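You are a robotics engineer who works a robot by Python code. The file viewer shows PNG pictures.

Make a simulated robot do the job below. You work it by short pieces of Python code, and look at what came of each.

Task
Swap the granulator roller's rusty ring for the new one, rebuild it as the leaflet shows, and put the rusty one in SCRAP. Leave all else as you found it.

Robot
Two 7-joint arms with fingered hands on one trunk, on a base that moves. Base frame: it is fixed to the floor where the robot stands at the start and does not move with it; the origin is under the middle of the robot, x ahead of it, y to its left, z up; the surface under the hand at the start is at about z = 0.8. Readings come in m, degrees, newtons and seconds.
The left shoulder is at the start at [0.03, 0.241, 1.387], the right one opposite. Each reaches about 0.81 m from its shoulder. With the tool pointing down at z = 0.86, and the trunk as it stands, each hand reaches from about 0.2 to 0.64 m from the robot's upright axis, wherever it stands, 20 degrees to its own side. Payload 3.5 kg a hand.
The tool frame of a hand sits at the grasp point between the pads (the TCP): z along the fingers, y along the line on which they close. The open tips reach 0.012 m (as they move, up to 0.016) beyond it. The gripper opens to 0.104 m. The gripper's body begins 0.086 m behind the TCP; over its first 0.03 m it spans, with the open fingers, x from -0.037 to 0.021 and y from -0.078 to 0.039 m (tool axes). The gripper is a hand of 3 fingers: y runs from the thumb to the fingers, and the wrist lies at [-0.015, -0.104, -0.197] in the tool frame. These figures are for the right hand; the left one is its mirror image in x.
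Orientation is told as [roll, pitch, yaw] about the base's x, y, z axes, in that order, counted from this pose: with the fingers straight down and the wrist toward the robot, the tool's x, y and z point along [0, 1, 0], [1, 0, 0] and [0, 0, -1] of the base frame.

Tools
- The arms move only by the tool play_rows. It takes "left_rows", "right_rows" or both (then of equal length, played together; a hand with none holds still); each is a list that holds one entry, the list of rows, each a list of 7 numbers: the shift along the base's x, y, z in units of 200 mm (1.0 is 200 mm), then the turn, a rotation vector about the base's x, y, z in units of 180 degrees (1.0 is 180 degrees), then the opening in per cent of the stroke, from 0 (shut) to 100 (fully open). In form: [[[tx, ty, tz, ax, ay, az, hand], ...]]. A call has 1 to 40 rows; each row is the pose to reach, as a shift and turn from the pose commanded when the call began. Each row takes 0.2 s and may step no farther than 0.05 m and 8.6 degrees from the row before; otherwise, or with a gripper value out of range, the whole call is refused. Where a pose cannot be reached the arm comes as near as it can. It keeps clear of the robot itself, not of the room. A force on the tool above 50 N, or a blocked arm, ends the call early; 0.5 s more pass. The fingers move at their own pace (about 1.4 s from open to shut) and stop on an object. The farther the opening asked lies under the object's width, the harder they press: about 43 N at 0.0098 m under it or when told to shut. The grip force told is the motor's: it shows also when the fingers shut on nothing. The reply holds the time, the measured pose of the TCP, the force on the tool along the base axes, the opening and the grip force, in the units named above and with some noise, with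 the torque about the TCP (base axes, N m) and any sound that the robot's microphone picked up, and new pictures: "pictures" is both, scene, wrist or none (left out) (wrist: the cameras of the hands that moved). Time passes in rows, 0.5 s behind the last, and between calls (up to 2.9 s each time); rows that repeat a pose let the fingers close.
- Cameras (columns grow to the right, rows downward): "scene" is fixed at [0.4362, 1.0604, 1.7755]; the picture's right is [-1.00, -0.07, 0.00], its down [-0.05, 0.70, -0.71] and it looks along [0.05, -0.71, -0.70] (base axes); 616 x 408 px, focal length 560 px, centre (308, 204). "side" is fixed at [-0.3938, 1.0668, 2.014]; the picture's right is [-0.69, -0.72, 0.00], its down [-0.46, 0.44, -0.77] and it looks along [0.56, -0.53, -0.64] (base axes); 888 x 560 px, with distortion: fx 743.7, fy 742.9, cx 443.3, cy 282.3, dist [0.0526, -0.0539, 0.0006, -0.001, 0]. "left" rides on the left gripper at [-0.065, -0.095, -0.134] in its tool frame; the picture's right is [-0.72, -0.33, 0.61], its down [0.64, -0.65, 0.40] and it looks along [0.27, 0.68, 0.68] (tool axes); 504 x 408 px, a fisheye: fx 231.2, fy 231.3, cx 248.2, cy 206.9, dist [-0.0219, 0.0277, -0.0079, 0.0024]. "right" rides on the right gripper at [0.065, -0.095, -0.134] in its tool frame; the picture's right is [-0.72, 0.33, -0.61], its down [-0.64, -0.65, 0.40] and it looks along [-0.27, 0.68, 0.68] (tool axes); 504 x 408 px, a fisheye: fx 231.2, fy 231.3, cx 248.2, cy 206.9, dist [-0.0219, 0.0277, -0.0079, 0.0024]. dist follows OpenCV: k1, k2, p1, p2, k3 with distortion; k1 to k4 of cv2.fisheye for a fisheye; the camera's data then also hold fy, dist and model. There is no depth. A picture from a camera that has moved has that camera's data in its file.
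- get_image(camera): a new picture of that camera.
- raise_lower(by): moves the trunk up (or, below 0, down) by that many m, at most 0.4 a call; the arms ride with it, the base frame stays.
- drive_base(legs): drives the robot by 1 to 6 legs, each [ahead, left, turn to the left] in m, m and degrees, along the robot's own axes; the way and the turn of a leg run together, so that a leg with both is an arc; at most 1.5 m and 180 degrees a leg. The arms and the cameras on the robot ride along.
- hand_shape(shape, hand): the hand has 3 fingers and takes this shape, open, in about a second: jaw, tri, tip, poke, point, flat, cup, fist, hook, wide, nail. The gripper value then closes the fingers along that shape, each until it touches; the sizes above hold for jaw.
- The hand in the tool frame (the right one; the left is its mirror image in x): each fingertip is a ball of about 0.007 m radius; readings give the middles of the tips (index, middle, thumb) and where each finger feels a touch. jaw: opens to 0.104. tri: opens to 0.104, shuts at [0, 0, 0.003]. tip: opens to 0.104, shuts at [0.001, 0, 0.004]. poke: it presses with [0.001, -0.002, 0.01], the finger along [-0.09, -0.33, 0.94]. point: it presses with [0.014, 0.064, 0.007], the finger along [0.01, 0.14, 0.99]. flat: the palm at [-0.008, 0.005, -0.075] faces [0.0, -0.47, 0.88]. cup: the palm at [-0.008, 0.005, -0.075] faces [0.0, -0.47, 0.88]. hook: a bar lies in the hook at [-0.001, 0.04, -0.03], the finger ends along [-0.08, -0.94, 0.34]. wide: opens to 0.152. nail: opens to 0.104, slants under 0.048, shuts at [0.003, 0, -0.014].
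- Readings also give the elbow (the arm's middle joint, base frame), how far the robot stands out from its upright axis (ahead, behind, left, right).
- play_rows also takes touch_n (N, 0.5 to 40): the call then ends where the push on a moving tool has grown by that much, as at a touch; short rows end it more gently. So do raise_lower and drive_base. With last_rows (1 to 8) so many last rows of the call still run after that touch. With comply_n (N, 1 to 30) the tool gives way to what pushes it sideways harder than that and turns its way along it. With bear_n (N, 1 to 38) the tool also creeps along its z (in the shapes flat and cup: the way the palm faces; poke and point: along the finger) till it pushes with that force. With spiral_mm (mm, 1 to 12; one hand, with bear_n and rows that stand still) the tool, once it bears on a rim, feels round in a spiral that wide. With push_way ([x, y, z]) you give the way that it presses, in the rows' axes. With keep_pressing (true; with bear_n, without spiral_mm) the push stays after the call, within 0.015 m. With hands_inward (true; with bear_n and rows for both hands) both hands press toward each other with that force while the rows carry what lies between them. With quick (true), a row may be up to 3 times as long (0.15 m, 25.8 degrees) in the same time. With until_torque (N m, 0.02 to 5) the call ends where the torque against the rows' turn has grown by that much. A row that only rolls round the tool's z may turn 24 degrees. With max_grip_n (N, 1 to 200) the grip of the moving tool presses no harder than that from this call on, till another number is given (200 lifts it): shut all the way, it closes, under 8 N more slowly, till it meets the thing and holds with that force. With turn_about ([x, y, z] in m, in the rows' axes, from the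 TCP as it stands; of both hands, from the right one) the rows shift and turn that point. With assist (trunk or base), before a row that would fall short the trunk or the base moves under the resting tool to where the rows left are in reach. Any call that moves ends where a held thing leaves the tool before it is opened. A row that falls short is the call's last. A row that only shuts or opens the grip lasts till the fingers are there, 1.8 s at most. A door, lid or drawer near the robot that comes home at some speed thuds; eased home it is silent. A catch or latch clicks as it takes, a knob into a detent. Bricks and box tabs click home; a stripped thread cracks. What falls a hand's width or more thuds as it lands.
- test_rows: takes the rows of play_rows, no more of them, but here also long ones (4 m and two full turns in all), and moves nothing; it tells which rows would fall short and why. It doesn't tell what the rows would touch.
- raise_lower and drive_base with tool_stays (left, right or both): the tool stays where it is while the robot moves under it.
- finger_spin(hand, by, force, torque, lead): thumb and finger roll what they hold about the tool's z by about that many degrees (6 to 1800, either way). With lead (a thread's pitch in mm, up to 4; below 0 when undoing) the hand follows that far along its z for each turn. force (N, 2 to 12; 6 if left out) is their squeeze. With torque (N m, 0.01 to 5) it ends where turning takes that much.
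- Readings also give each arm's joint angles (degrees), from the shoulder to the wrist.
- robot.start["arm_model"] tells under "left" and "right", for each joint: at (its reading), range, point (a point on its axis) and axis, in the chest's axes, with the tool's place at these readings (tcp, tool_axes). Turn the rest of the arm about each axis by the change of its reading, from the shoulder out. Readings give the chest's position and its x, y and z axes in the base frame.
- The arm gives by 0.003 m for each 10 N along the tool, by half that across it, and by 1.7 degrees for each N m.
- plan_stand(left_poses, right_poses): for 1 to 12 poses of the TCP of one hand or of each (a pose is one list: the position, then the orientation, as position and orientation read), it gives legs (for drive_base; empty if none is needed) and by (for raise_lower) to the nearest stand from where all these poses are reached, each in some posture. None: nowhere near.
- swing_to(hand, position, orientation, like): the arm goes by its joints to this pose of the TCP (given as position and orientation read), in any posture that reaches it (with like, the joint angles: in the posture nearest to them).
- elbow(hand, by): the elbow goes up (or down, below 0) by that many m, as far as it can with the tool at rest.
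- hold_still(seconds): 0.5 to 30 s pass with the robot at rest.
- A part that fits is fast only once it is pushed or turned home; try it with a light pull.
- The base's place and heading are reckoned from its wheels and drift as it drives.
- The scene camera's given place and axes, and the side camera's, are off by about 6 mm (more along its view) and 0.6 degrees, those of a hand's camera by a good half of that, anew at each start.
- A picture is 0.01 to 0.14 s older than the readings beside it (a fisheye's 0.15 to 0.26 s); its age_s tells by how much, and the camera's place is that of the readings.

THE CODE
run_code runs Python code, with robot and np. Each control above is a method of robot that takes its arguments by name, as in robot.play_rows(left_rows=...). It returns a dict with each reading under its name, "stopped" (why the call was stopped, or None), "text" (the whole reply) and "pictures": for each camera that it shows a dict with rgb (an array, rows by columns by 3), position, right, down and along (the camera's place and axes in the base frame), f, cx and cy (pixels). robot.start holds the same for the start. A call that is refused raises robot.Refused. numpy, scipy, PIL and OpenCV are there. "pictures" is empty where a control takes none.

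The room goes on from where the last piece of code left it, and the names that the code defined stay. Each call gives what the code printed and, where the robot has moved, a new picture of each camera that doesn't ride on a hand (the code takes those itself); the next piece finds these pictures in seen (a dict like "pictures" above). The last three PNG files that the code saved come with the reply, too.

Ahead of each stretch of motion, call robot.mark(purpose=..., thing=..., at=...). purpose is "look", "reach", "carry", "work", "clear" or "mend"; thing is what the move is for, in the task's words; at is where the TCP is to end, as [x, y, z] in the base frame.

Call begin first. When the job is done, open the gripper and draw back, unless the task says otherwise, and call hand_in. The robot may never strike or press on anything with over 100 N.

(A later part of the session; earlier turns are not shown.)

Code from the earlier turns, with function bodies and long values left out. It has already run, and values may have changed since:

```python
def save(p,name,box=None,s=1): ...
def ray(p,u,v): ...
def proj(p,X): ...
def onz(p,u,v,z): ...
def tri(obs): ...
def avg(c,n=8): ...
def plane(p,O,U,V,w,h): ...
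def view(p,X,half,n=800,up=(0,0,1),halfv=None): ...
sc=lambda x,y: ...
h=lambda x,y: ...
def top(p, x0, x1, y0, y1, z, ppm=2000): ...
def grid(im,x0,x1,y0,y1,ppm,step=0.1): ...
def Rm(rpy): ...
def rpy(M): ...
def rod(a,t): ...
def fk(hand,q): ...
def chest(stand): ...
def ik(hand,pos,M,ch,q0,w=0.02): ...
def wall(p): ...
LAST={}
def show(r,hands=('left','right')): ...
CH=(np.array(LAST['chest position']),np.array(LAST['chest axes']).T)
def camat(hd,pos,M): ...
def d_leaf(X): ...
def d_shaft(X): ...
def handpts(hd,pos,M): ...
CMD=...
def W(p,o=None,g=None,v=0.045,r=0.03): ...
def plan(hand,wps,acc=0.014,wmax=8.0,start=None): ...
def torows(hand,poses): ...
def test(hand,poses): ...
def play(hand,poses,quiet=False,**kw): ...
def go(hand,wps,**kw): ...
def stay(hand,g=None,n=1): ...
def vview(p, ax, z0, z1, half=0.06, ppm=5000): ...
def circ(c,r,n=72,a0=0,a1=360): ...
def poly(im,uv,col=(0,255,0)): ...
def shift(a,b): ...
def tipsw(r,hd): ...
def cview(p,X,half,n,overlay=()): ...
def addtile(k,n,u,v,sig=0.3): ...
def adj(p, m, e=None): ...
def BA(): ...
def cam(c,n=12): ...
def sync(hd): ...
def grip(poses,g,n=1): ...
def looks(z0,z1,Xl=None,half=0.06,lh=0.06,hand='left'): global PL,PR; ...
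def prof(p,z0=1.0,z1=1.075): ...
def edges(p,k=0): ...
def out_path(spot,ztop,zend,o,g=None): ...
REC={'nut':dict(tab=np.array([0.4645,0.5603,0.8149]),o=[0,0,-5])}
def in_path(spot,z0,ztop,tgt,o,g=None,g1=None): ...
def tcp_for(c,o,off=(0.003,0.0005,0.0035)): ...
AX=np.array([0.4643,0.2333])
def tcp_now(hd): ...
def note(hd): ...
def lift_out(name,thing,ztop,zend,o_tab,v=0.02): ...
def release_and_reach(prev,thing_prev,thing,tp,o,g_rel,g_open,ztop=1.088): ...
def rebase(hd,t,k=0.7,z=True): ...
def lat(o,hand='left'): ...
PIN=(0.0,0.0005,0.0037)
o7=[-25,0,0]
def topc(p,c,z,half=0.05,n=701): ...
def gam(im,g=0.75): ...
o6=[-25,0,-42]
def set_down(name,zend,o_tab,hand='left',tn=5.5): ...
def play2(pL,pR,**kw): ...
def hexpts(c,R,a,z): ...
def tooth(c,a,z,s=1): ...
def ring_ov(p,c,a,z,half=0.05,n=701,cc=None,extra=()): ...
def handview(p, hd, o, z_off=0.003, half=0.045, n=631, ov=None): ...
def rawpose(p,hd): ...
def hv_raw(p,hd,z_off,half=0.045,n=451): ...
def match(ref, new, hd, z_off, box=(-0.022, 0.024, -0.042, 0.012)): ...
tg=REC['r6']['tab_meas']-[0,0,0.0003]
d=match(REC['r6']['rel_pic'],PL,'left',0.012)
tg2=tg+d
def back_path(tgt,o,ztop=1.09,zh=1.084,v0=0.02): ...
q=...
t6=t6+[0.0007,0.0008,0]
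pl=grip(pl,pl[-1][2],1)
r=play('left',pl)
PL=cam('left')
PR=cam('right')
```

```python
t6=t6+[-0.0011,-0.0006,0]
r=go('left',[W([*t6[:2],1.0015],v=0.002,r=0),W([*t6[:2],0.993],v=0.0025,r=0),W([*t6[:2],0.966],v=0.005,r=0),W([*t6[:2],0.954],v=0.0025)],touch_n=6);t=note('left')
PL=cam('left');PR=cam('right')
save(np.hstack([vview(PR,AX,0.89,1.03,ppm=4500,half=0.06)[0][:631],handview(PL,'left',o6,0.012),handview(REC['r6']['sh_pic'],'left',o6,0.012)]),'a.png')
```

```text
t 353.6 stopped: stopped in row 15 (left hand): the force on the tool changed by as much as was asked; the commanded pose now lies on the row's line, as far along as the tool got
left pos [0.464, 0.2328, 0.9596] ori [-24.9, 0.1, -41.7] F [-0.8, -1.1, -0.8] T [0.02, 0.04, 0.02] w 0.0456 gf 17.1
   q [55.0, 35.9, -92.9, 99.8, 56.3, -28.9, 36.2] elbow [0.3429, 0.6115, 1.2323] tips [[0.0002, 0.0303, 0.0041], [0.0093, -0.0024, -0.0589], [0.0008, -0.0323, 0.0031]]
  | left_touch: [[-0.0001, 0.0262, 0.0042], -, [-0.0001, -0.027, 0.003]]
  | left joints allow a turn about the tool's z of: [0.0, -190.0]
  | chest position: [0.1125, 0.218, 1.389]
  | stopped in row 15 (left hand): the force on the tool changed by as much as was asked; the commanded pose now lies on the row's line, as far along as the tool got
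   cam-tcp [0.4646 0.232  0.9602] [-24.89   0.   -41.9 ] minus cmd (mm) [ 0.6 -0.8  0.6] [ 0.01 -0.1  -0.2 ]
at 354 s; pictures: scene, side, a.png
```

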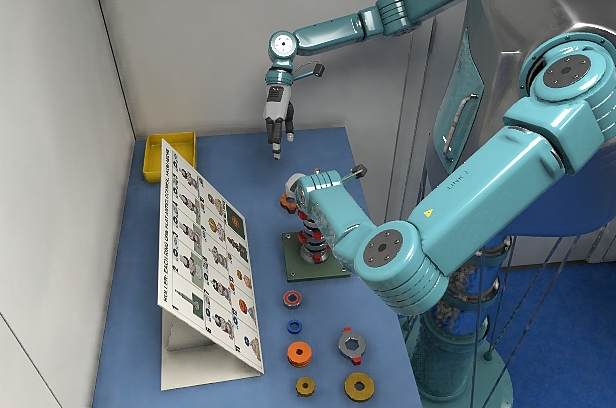

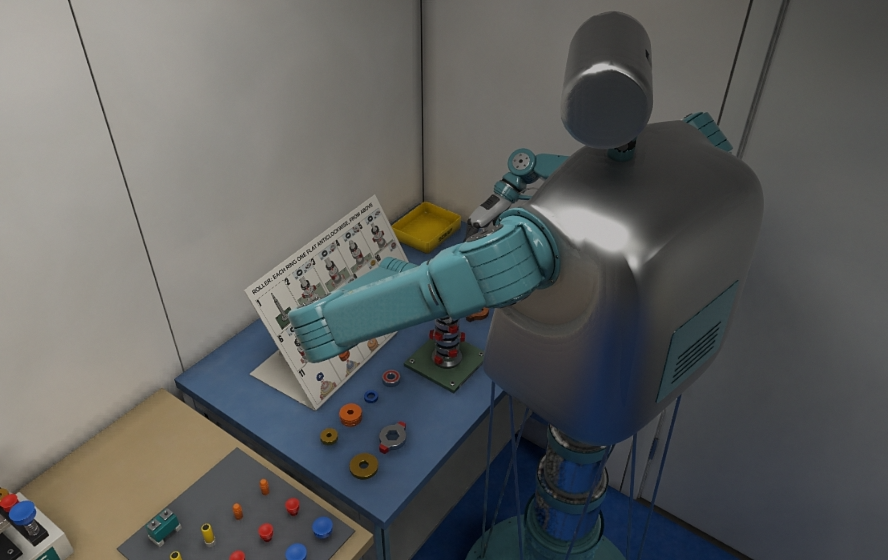

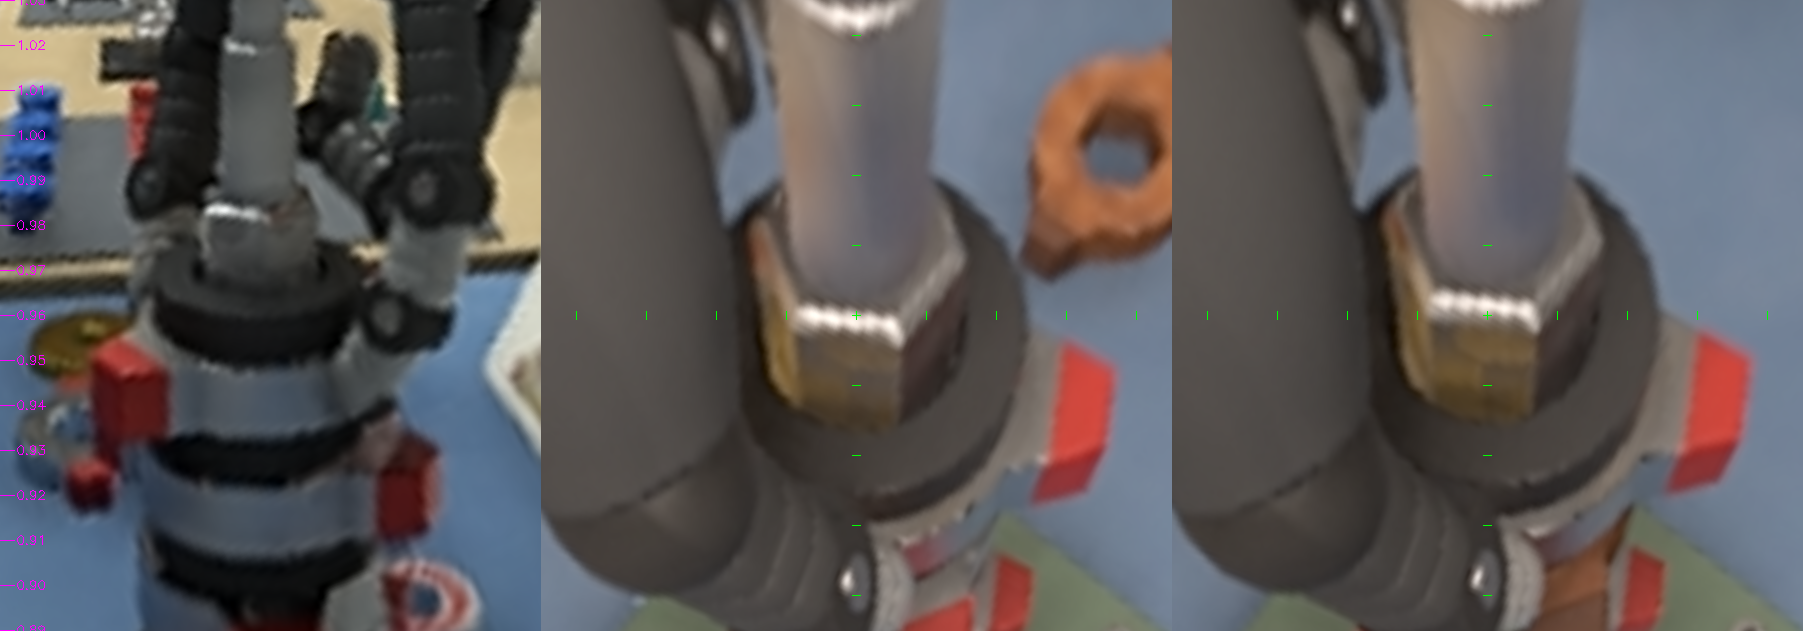

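```python
save(np.hstack([handview(REC['r7']['rel_pic'],'left',o7,0.002),handview(REC['r7']['sh_pic'],'left',o7,0.004),handview(REC['r6']['tab_pic'],'left',o6,0.002)]),'a.png')
print(rawpose(REC['r7']['rel_pic'],'left')[0],REC['r7']['tab_meas'])
CMD['left'][0]=np.array([0.4645,0.2327,0.9594]);CMD['left'][1]=Rm(o6)
s=CMD['left'][0].copy();tg=REC['r7']['tab_meas']+[0,0.002,-0.001]
pl=plan('left',[W(s+0.07*lat(o6)+[0,0,0.012],g=70,v=0.03,r=0.03),W(tg+[0,0,0.055],o7,r=0.03),W(tg+[0,0,0.004],v=0.018,r=0),W(tg,v=0.002)],start=[s,Rm(o6),68.]);pl=grip(pl,70,1)
test('left',pl)
q=np.array(LAST['left_joint angles'])
for p_,M_,g_ in pl:
    q,e,er,mg,el=ik('left',p_,M_,CH,q,w=0.001);print(p_.round(3),q.round(),[float(round(d_shaft(p_+M_@np.array(v)),3)) for v in [(0,0.046,0.004),(0,-0.046,0.004)]])
```

```text
[0.3813 0.4646 0.8146] [0.3812 0.4652 0.8136]
16 rows: every row is in reach
left fingertips at the last pose, as now bent (base frame): [[0.411, 0.466, 0.809], [0.379, 0.501, 0.862], [0.349, 0.467, 0.81]]
[0.469 0.238 0.961] [ 52.  36. -89.  99.  59. -31.  31.] [0.047, 0.046]
[0.482 0.253 0.964] [ 52.  38. -85.  98.  66. -32.  23.] [0.053, 0.052]
[0.5   0.275 0.968] [ 50.  39. -80.  95.  74. -34.  13.] [0.069, 0.072]
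[0.498 0.302 0.961] [ 45.  43. -75.  97.  70. -34.  14.] [0.08, 0.096]
[0.476 0.334 0.943] [ 37.  49. -73. 103.  58. -30.  27.] [0.091, 0.126]
[0.453 0.367 0.925] [ 28.  55. -70. 107.  44. -25.  41.] [0.118, 0.16]
[0.43  0.399 0.906] [ 17.  58. -64. 109.  27. -22.  57.] [0.152, 0.194]
[0.407 0.432 0.888] [  4.  60. -56. 109.  10. -20.  73.] [0.19, 0.228]
[0.39  0.456 0.873] [ -6.  60. -49. 108.  -3. -18.  86.] [0.22, 0.253]
[0.383 0.465 0.858] [-10.  58. -45. 105.  -9. -17.  89.] [0.233, 0.263]
[0.381 0.467 0.841] [-12.  54. -42. 101.  -4. -14.  82.] [0.235, 0.266]
[0.381 0.467 0.824] [-13.  51. -40.  96.   1. -12.  74.] [0.235, 0.266]
[0.381 0.467 0.816] [-13.  49. -39.  94.   3. -11.  71.] [0.235, 0.266]
[0.381 0.467 0.814] [-13.  49. -39.  94.   3. -10.  70.] [0.235, 0.266]
[0.381 0.467 0.813] [-12.  49. -39.  93.   4. -10.  69.] [0.235, 0.266]
[0.381 0.467 0.813] [-12.  49. -39.  93.   4. -10.  69.] [0.235, 0.266]
at 354 s; pictures: scene, side, a.png
```

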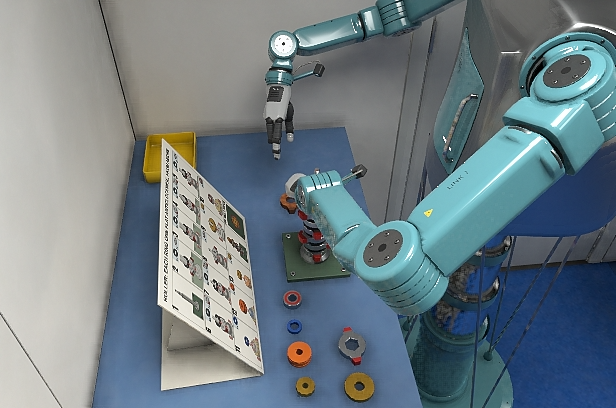

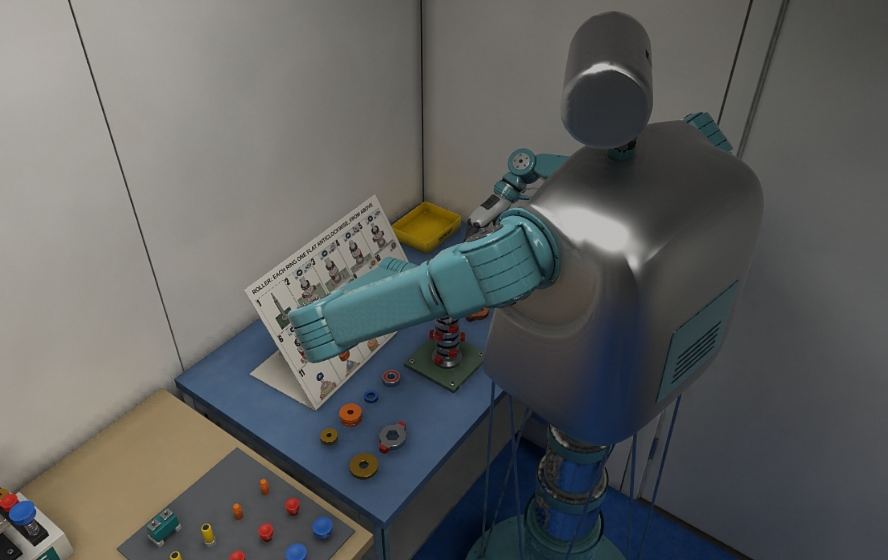

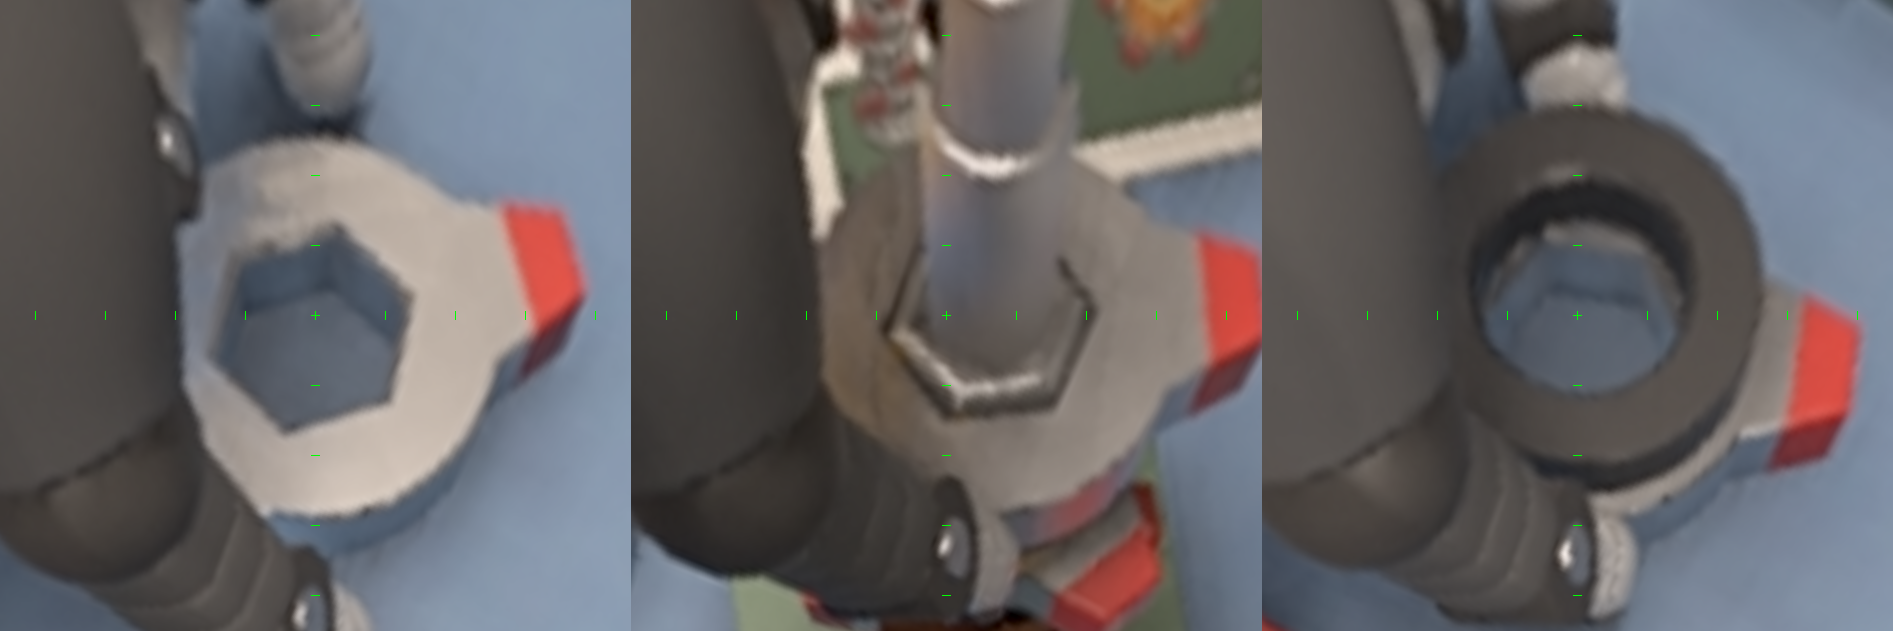

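```python
o7t=[-25,0,6];tg=np.array([0.3805,0.4668,0.8128])
robot.mark(purpose='clear',thing='ring 6 with its spacer',at=list(s+0.065*lat(o6)+[0,0,0.012]))
play('left',stay('left',68,1),quiet=True)
robot.mark(purpose='reach',thing='ring 7',at=list(tg))
pl=plan('left',[W(s+0.07*lat(o6)+[0,0,0.012],g=70,v=0.03,r=0.03),W(tg+[0,0,0.055],o7t,r=0.03),W(tg+[0,0,0.004],v=0.018,r=0),W(tg,v=0.002)]);pl=grip(pl,70,1)
r=play('left',pl);t=note('left')
PL=cam('left');PR=cam('right')
save(np.hstack([vview(PR,AX,0.88,1.02,ppm=4500,half=0.06)[0][:631],handview(PL,'left',o7t,0.002)]),'a.png')
```

```text
t 358.4 stopped: None
left pos [0.3808, 0.4679, 0.8133] ori [-25.0, 0.1, 5.9] F [0.7, 1.2, 0.2] T [0.0, 0.02, -0.03] w 0.074 gf 0.0
   q [-14.6, 46.9, -38.1, 94.4, -13.4, -13.7, 88.4] elbow [0.0939, 0.6655, 1.1719] tips [[0.0002, 0.0427, 0.0035], [0.0087, -0.0036, -0.0474], [-0.0007, -0.0441, 0.0026]]
  | left_touch: [-, -, [0.0062, -0.0483, 0.0115]]
  | left joints allow a turn about the tool's z of: [290.0, -190.0]
  | chest position: [0.1126, 0.218, 1.389]
   cam-tcp [0.3808 0.4682 0.8133] [-25.11   0.18   5.89] minus cmd (mm) [0.3 1.4 0.5] [-0.11  0.18 -0.11]
at 358 s; pictures: scene, side, a.png
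```

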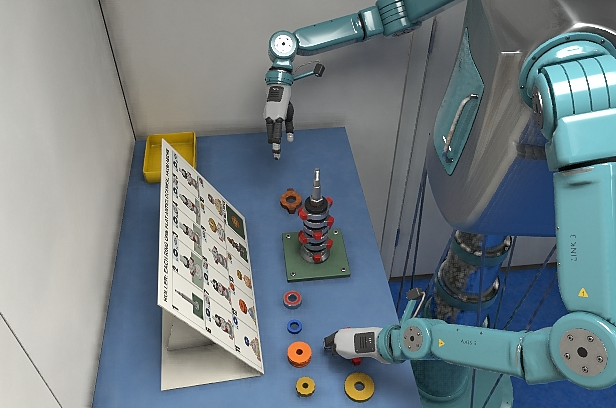

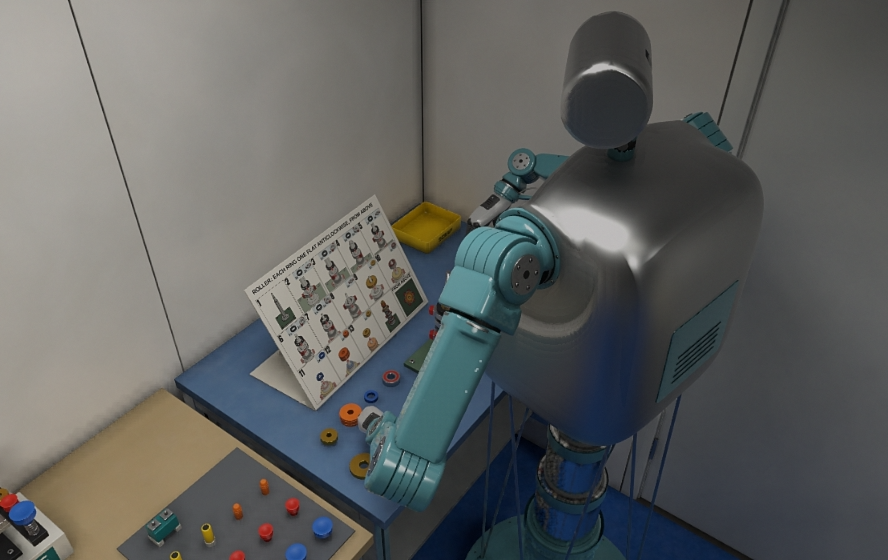

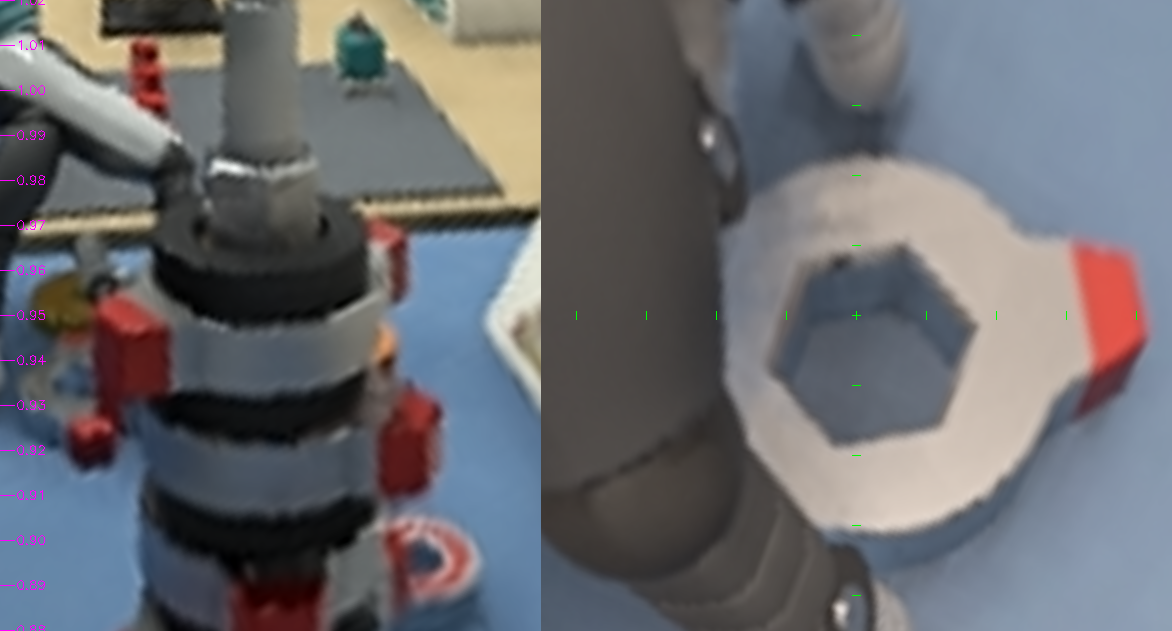

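```python
tg2=tg+[-0.0021,-0.0011,0.0005]
pl=grip(plan('left',[W(tg2,o7t,66,v=0.003)]),34,3)
r=play('left',pl,max_grip_n=17);t=note('left');PLa=cam('left')
assert r['left_gripper_width']>0.04
o7i=[-25,0,0.5];t7=tcp_for([*AX,0.9794],o7i,off=PIN)+[0.0005,0,0]
robot.mark(purpose='carry',thing='ring 7',at=list(t7))
pl=plan('left',back_path(t7,o7i),acc=0.011);pl=grip(pl,pl[-1][2],1);test('left',pl)
r=play('left',pl);t=note('left')
PL=cam('left');PR=cam('right')
save(np.hstack([vview(PR,AX,0.98,1.12,ppm=4500)[0][:631],handview(PLa,'left',o7i,0.002),handview(PL,'left',o7i,0.002)]),'a.png')
```

```text
t 360.8 stopped: None
left pos [0.3786, 0.4647, 0.8128] ori [-25.0, 0.2, 6.1] F [0.4, 0.5, -0.7] T [-0.02, 0.05, 0.0] w 0.0463 gf 17.4
   q [-15.3, 46.7, -37.7, 94.8, -13.7, -13.9, 88.3] elbow [0.0938, 0.6667, 1.1707] tips [[-0.0008, 0.0294, 0.0044], [0.0086, -0.0038, -0.0562], [-0.0003, -0.0336, 0.0027]]
  | left_mean force: [-0.11, 0.22, -0.06]
  | left_touch: [[-0.0015, 0.0246, 0.0044], -, [0.0001, -0.0288, 0.0032]]
  | right_mean force: [-0.01, -0.18, 0.0]
  | left joints allow a turn about the tool's z of: [290.0, -190.0]
  | chest position: [0.1126, 0.2181, 1.389]
   cam-tcp [0.3782 0.4669 0.8134] [-25.04   0.22   5.84] minus cmd (mm) [-0.2  1.2  0.1] [-0.04  0.22 -0.16]
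18 rows: every row is in reach
left fingertips at the last pose, as now bent (base frame): [[0.493, 0.233, 1.081], [0.46, 0.268, 1.132], [0.431, 0.234, 1.081]]
t 364.5 stopped: None
left pos [0.4632, 0.235, 1.0831] ori [-25.2, 0.1, 0.3] F [0.1, -0.5, -3.8] T [0.01, 0.0, 0.0] w 0.0457 gf 17.4
   q [26.3, 26.1, -54.0, 131.5, 12.4, -84.9, 75.2] elbow [0.2641, 0.5685, 1.1395] tips [[-0.0008, 0.0294, 0.0044], [0.0086, -0.0022, -0.0593], [-0.0008, -0.0336, 0.0025]]
  | left_touch: [[-0.0009, 0.0263, 0.0036], -, [-0.0005, -0.0277, 0.0031]]
  | left joints allow a turn about the tool's z of: [70.0, -40.0]
  | chest position: [0.1126, 0.218, 1.389]
   cam-tcp [0.4645 0.2368 1.0837] [-25.11   0.06   0.22] minus cmd (mm) [ 0.2  1.9 -0.3] [-0.11  0.06 -0.28]
at 365 s; pictures: scene, side, a.png
```

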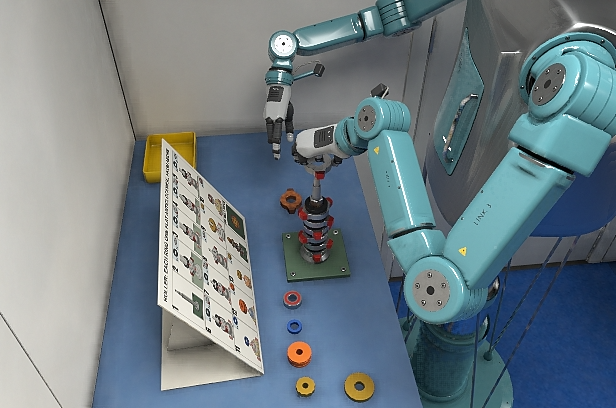

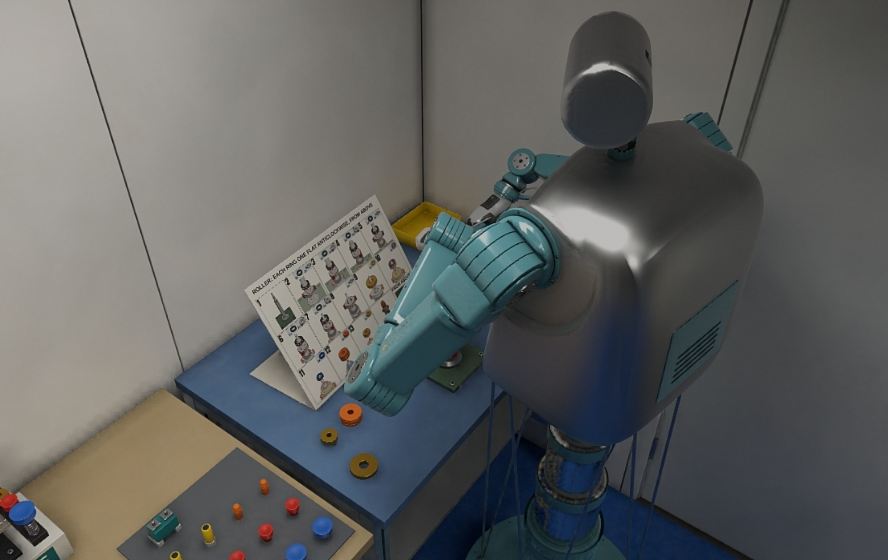

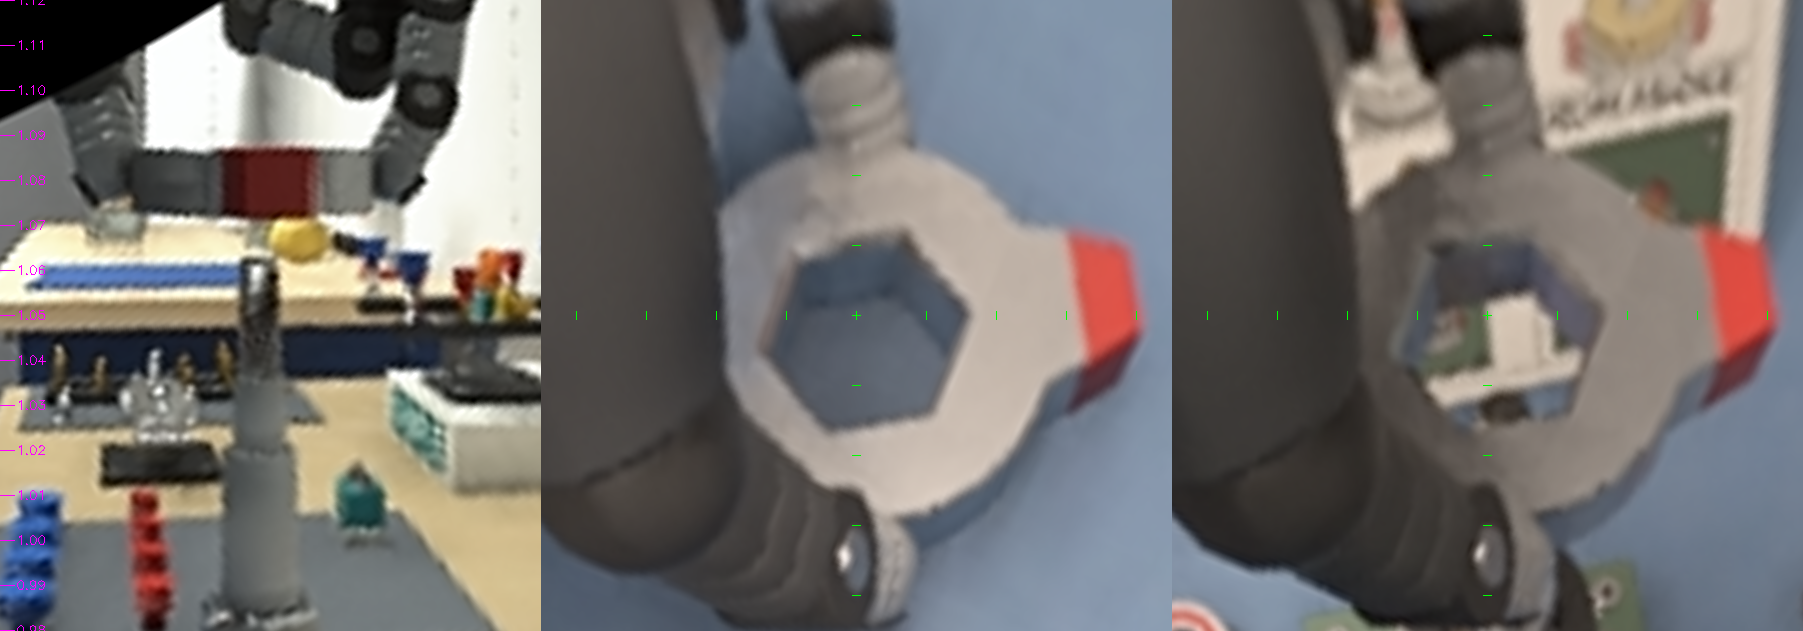

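```python
t7=t7+[0.0008,-0.0008,0]
robot.mark(purpose='work',thing='ring 7',at=list(t7))
pl=plan('left',[W([*t7[:2],1.007],v=0.02,r=0),W([*t7[:2],1.003],v=0.002)]);pl=grip(pl,pl[-1][2],1)
r=play('left',pl);t=note('left')
PL=cam('left');PR=cam('right')
save(np.hstack([vview(PR,AX,0.95,1.04,ppm=7000,half=0.05)[0][:631],handview(PL,'left',o7i,0.002)]),'a.png')
```

```text
t 366.5 stopped: None
left pos [0.4655, 0.2349, 1.0035] ori [-25.2, 0.1, 0.3] F [-0.7, -0.8, -2.9] T [0.04, 0.0, 0.03] w 0.0457 gf 16.6
   q [19.4, 27.6, -57.7, 120.9, 4.7, -69.3, 75.9] elbow [0.231, 0.5796, 1.1272] tips [[-0.0008, 0.0294, 0.0044], [0.0086, -0.0022, -0.0593], [-0.0008, -0.0336, 0.0025]]
  | left_touch: [[-0.0006, 0.0259, 0.0047], -, [-0.0015, -0.0284, 0.0038]]
  | left joints allow a turn about the tool's z of: [350.0, -60.0]
  | chest position: [0.1127, 0.218, 1.3889]
   cam-tcp [0.4645 0.2355 1.0042] [-25.17   0.11   0.3 ] minus cmd (mm) [-0.6  1.5  1.2] [-0.17  0.11 -0.2 ]
at 366 s; pictures: scene, side, a.png
```

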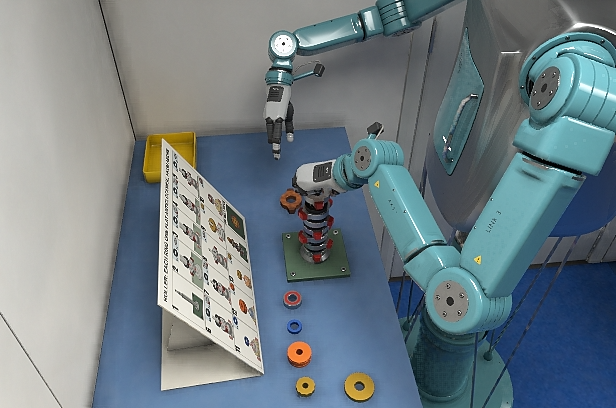

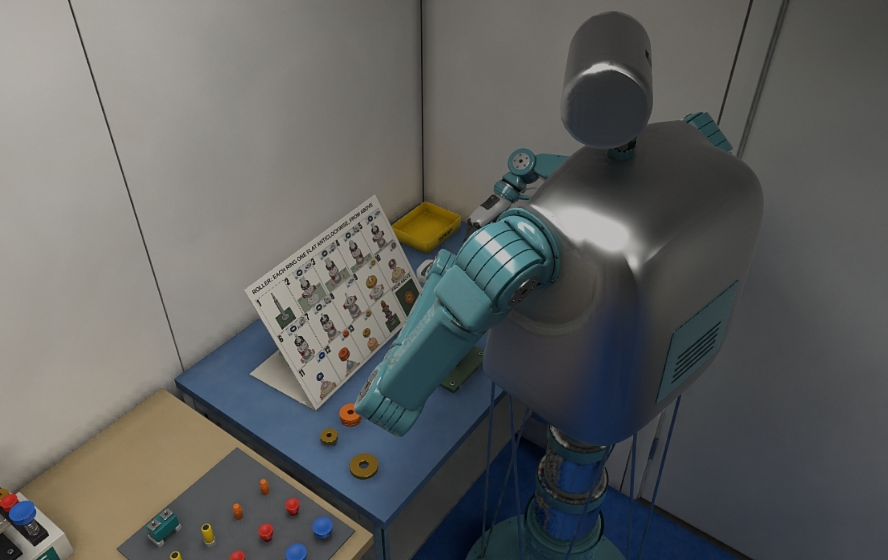

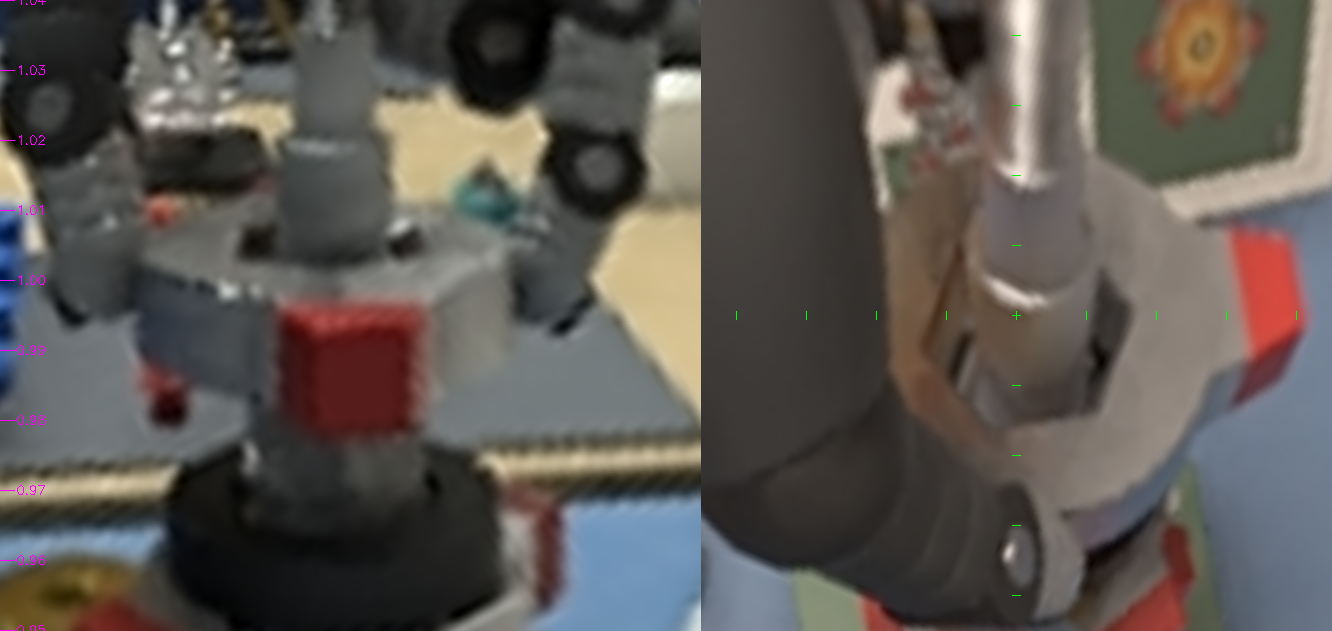

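```python
t7=t7+[0.0008,-0.0005,0]
r=go('left',[W([*t7[:2],1.0015],v=0.002,r=0),W([*t7[:2],0.977],v=0.003)],touch_n=5.5);t=note('left')
PL=cam('left');PR=cam('right')
save(np.hstack([vview(PR,AX,0.92,1.01,ppm=7000,half=0.05)[0][:631],handview(PL,'left',o7i,0.002)]),'a.png')
```

```text
t 369.1 stopped: stopped in row 10 (left hand): the force on the tool changed by as much as was asked; the commanded pose now lies on the row's line, as far along as the tool got
left pos [0.4657, 0.2346, 0.9824] ori [-25.2, 0.0, 0.3] F [0.4, 0.6, -1.4] T [0.04, -0.07, 0.01] w 0.0457 gf 17.5
   q [18.5, 27.4, -58.6, 117.4, 3.1, -65.5, 76.5] elbow [0.2271, 0.5751, 1.127] tips [[-0.0008, 0.0294, 0.0044], [0.0086, -0.0022, -0.0593], [-0.0008, -0.0336, 0.0025]]
  | left_touch: [[-0.0013, 0.0265, 0.0037], -, [-0.0015, -0.0276, 0.0032]]
  | left joints allow a turn about the tool's z of: [340.0, -70.0]
  | chest position: [0.1125, 0.2181, 1.3887]
  | stopped in row 10 (left hand): the force on the tool changed by as much as was asked; the commanded pose now lies on the row's line, as far along as the tool got
   cam-tcp [0.4661 0.2344 0.9834] [-25.22   0.01   0.3 ] minus cmd (mm) [ 0.4 -0.2  1. ] [-0.02  0.01 -0.  ]
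at 369 s; pictures: scene, side, a.png
```

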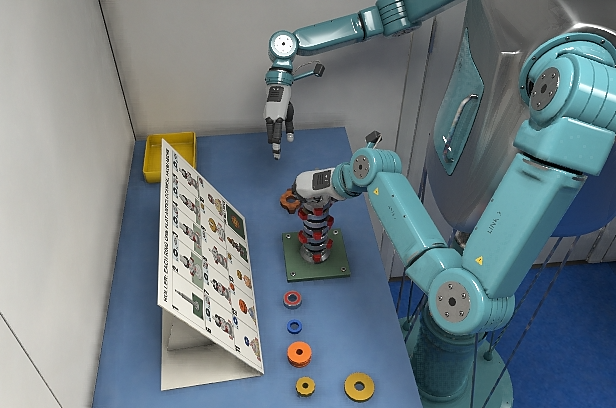

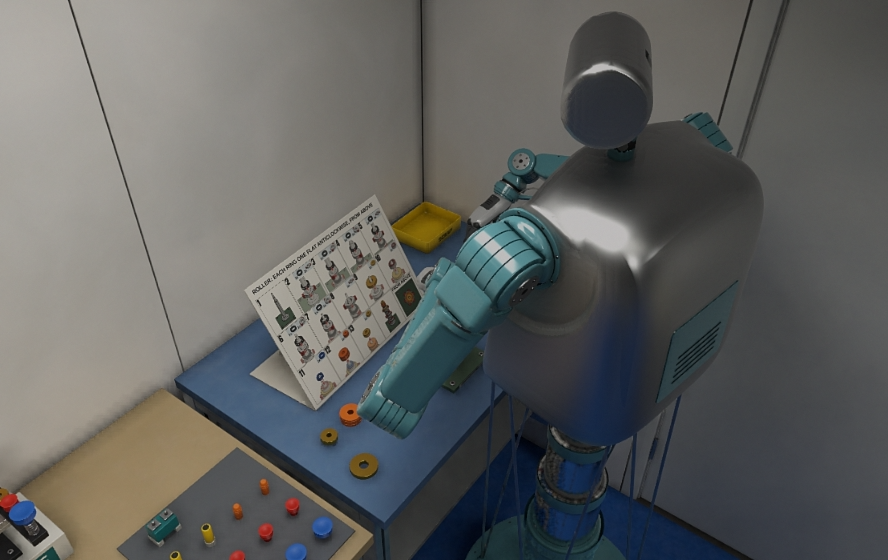

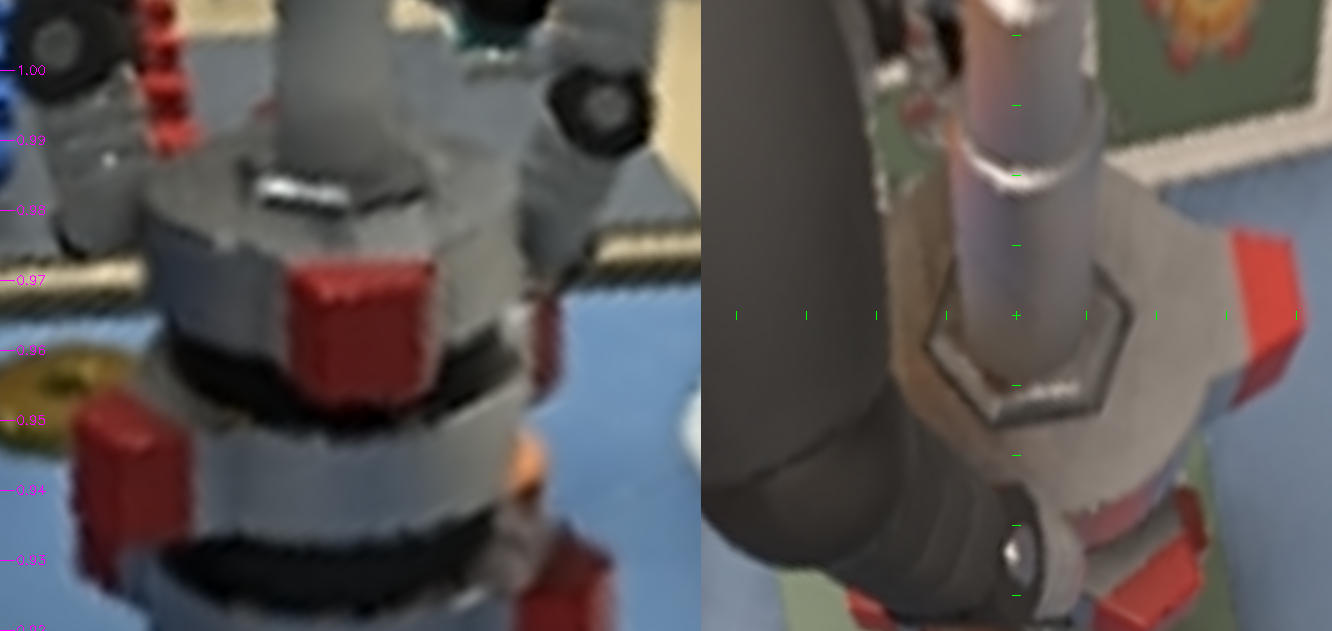

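```python
CMD['left'][0]=np.array([0.4657,0.2343,0.9823]);CMD['left'][1]=Rm(o7i)
s=CMD['left'][0].copy();tg=np.array([0.3663,0.5481,0.8125]);oWt=[0,0,0]
robot.mark(purpose='clear',thing='ring 7',at=list(s+0.065*lat(o7i)+[0,0,0.012]))
play('left',stay('left',68,1),quiet=True)
robot.mark(purpose='reach',thing='brass washer',at=list(tg))
r=go('left',[W(s+0.07*lat(o7i)+[0,0,0.012],g=75,v=0.03,r=0.03),W(tg+[0,0,0.05],oWt,90)],quiet=True);note('left')
r=robot.hand_shape(shape='jaw',hand='left');CMD['left'][2]=100.;show(r,('left',));t=note('left');rebase('left',t,k=0.8)
pl=plan('left',[W(tg+[0,0,0.02],g=68,v=0.012,r=0),W(tg+[0,0,0.005],g=67,v=0.008,r=0),W(tg+[0,0,0.002],v=0.002)]);pl=grip(pl,67,1)
r=play('left',pl);t=note('left')
PL=cam('left');PR=cam('right');d=match(REC['washer']['tab_pic'],PL,'left',-0.002,box=(-0.02,0.016,-0.034,0.008))
save(np.hstack([vview(PR,AX,0.88,1.02,ppm=4500,half=0.06)[0][:631],handview(REC['washer']['tab_pic'],'left',oWt,-0.002),handview(PL,'left',oWt,-0.004)]),'a.png')
```

```text
cam-tcp [0.3677 0.5493 0.8628] [-0.14 -0.18 -0.11] minus cmd (mm) [1.4 1.2 0.3] [-0.14 -0.18 -0.11]
t 374.4 stopped: None
left pos [0.3673, 0.5486, 0.8619] ori [0.1, -0.1, -0.1] F [0.1, -0.3, 0.2] T [-0.01, 0.03, 0.0] w 0.0988 gf 0.0
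   q [-8.7, 65.5, -51.0, 112.8, -16.4, -40.5, 87.2] elbow [0.1247, 0.7229, 1.2416] tips [[-0.0067, 0.0591, 0.0034], [0.011, 0.0548, 0.0054], [0.0, -0.0596, 0.002]]
  | chest position: [0.1126, 0.218, 1.3885]
   cam-tcp [0.368  0.5494 0.8627] [-0.12 -0.17 -0.1 ] minus cmd (mm) [1.7 1.3 0.2] [-0.12 -0.17 -0.1 ]
   rebase mm [ 1.1  0.7 -0.2]
t 376.3 stopped: None
left pos [0.3644, 0.548, 0.8139] ori [0.1, -0.1, -0.1] F [1.1, 0.4, 0.8] T [0.0, 0.01, 0.01] w 0.0718 gf 0.0
   q [-8.9, 57.7, -50.8, 101.7, -21.7, -35.2, 87.8] elbow [0.1187, 0.7041, 1.2093] tips [[-0.0065, 0.0417, 0.0041], [0.0114, 0.0425, 0.004], [0.0001, -0.0416, 0.0034]]
  | left joints allow a turn about the tool's z of: [300.0, -280.0]
  | chest position: [0.1126, 0.218, 1.3885]
   cam-tcp [0.3652 0.5474 0.815 ] [ 0.08 -0.25 -0.22] minus cmd (mm) [-1.1 -0.7  0.5] [ 0.08 -0.25 -0.22]
   match 0.97: part is -3.6 mm ahead, -1.0 mm left
at 376 s; pictures: scene, side, a.png
```

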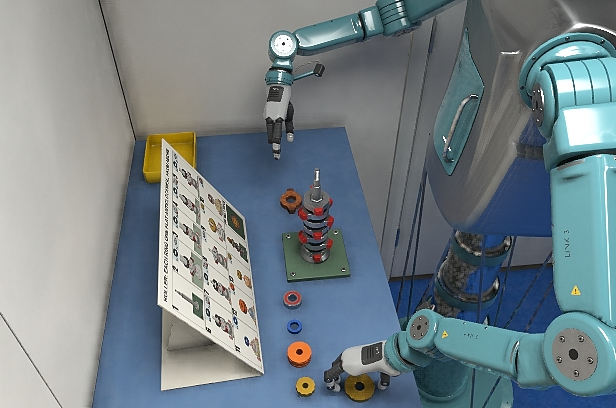

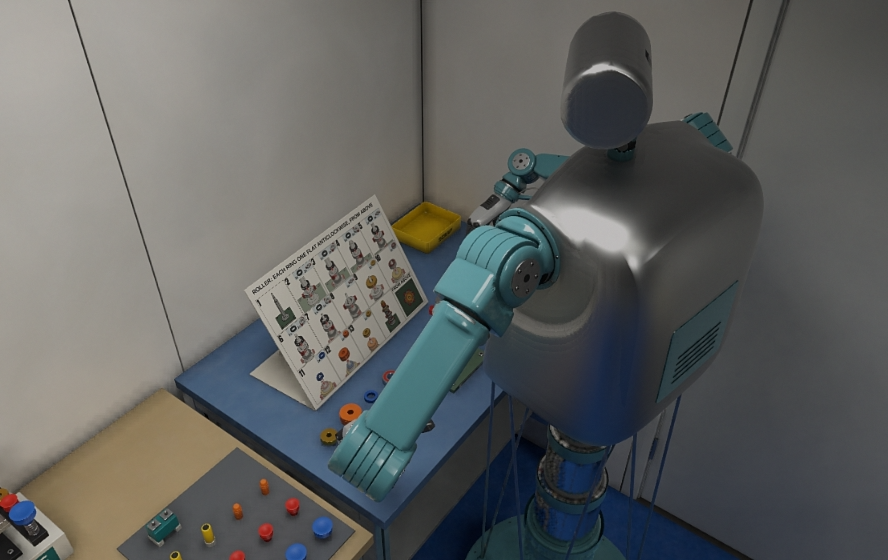

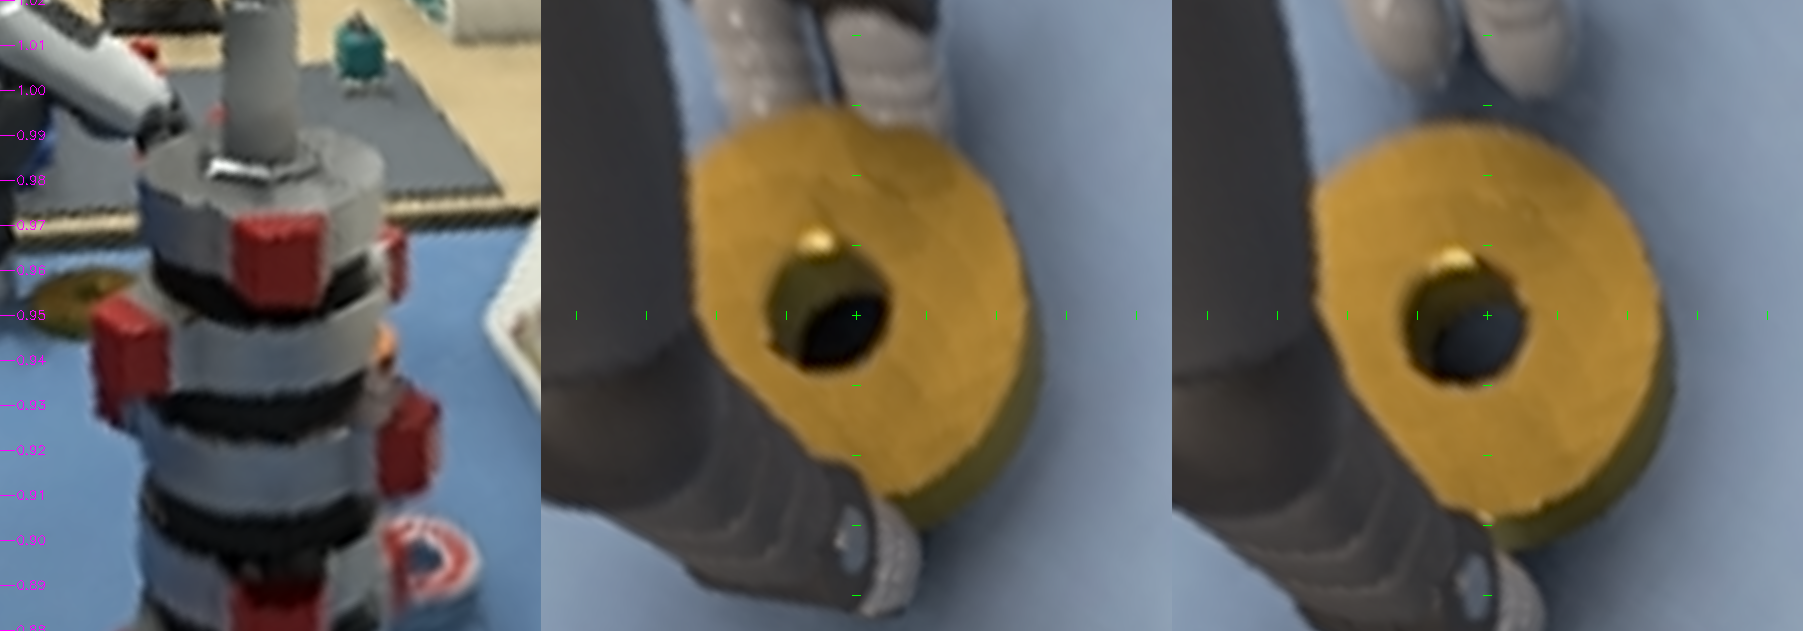

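```python
tg=tg+[-0.0006,0.0008,0]
r=go('left',[W([*tg[:2],0.8095],g=65,v=0.0015)],touch_n=2.5);t=note('left')
CMD['left'][0]=np.array([*tg[:2],0.5*(t[2]+r['left_position'][2])]);CMD['left'][1]=Rm(oWt)
s=CMD['left'][0].copy()
pl=stay('left',32,3)+plan('left',[W(s+[0,0,0.006],v=0.003)],start=[s,Rm(oWt),32.])
r=play('left',pl,max_grip_n=20);t=note('left')
PL=cam('left')
save(np.hstack([handview(PL,'left',oWt,-0.002),cview(PL,t,0.06,631)[0]]),'a.png')
```

```text
t 377.8 stopped: stopped in row 4 (left hand): the force on the tool changed by as much as was asked; the commanded pose now lies on the row's line, as far along as the tool got
left pos [0.3651, 0.5475, 0.8112] ori [0.2, -0.2, -0.1] F [-0.2, 0.3, 0.9] T [-0.02, -0.03, -0.01] w 0.0695 gf 0.1
   q [-8.9, 57.3, -50.7, 101.0, -22.0, -34.9, 87.8] elbow [0.1165, 0.702, 1.2074] tips [[-0.0056, 0.0409, 0.004], [0.0109, 0.0404, 0.0045], [0.0001, -0.0416, 0.0034]]
  | left_touch: [-, [0.0072, 0.0407, 0.0123], -]
  | left joints allow a turn about the tool's z of: [300.0, -270.0]
  | chest position: [0.1125, 0.2179, 1.3885]
  | stopped in row 4 (left hand): the force on the tool changed by as much as was asked; the commanded pose now lies on the row's line, as far along as the tool got
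   cam-tcp [0.3661 0.5469 0.8134] [-0.05 -0.2  -0.09] minus cmd (mm) [ 1.  -0.6  2.2] [-0.25 -0.    0.01]
t 379.5 stopped: None
left pos [0.3648, 0.5492, 0.8172] ori [0.1, -0.1, -0.1] F [-0.6, -1.5, -1.9] T [-0.03, -0.01, -0.02] w 0.0454 gf 20.2
   q [-9.2, 58.2, -50.6, 102.2, -21.4, -35.3, 87.7] elbow [0.1187, 0.7055, 1.2097] tips [[-0.0054, 0.0301, 0.0026], [0.0116, 0.031, 0.0036], [-0.0011, -0.0328, 0.0029]]
  | left_touch: [[-0.0054, 0.0258, 0.0045], [0.0102, 0.0256, 0.0043], [-0.0003, -0.0283, 0.0026]]
  | left joints allow a turn about the tool's z of: [300.0, -280.0]
  | chest position: [0.1126, 0.2181, 1.3885]
   cam-tcp [0.3653 0.5494 0.8179] [-0.08 -0.15 -0.12] minus cmd (mm) [-0.4  0.5 -0.4] [-0.08 -0.15 -0.12]
at 380 s; pictures: scene, side, a.png
```

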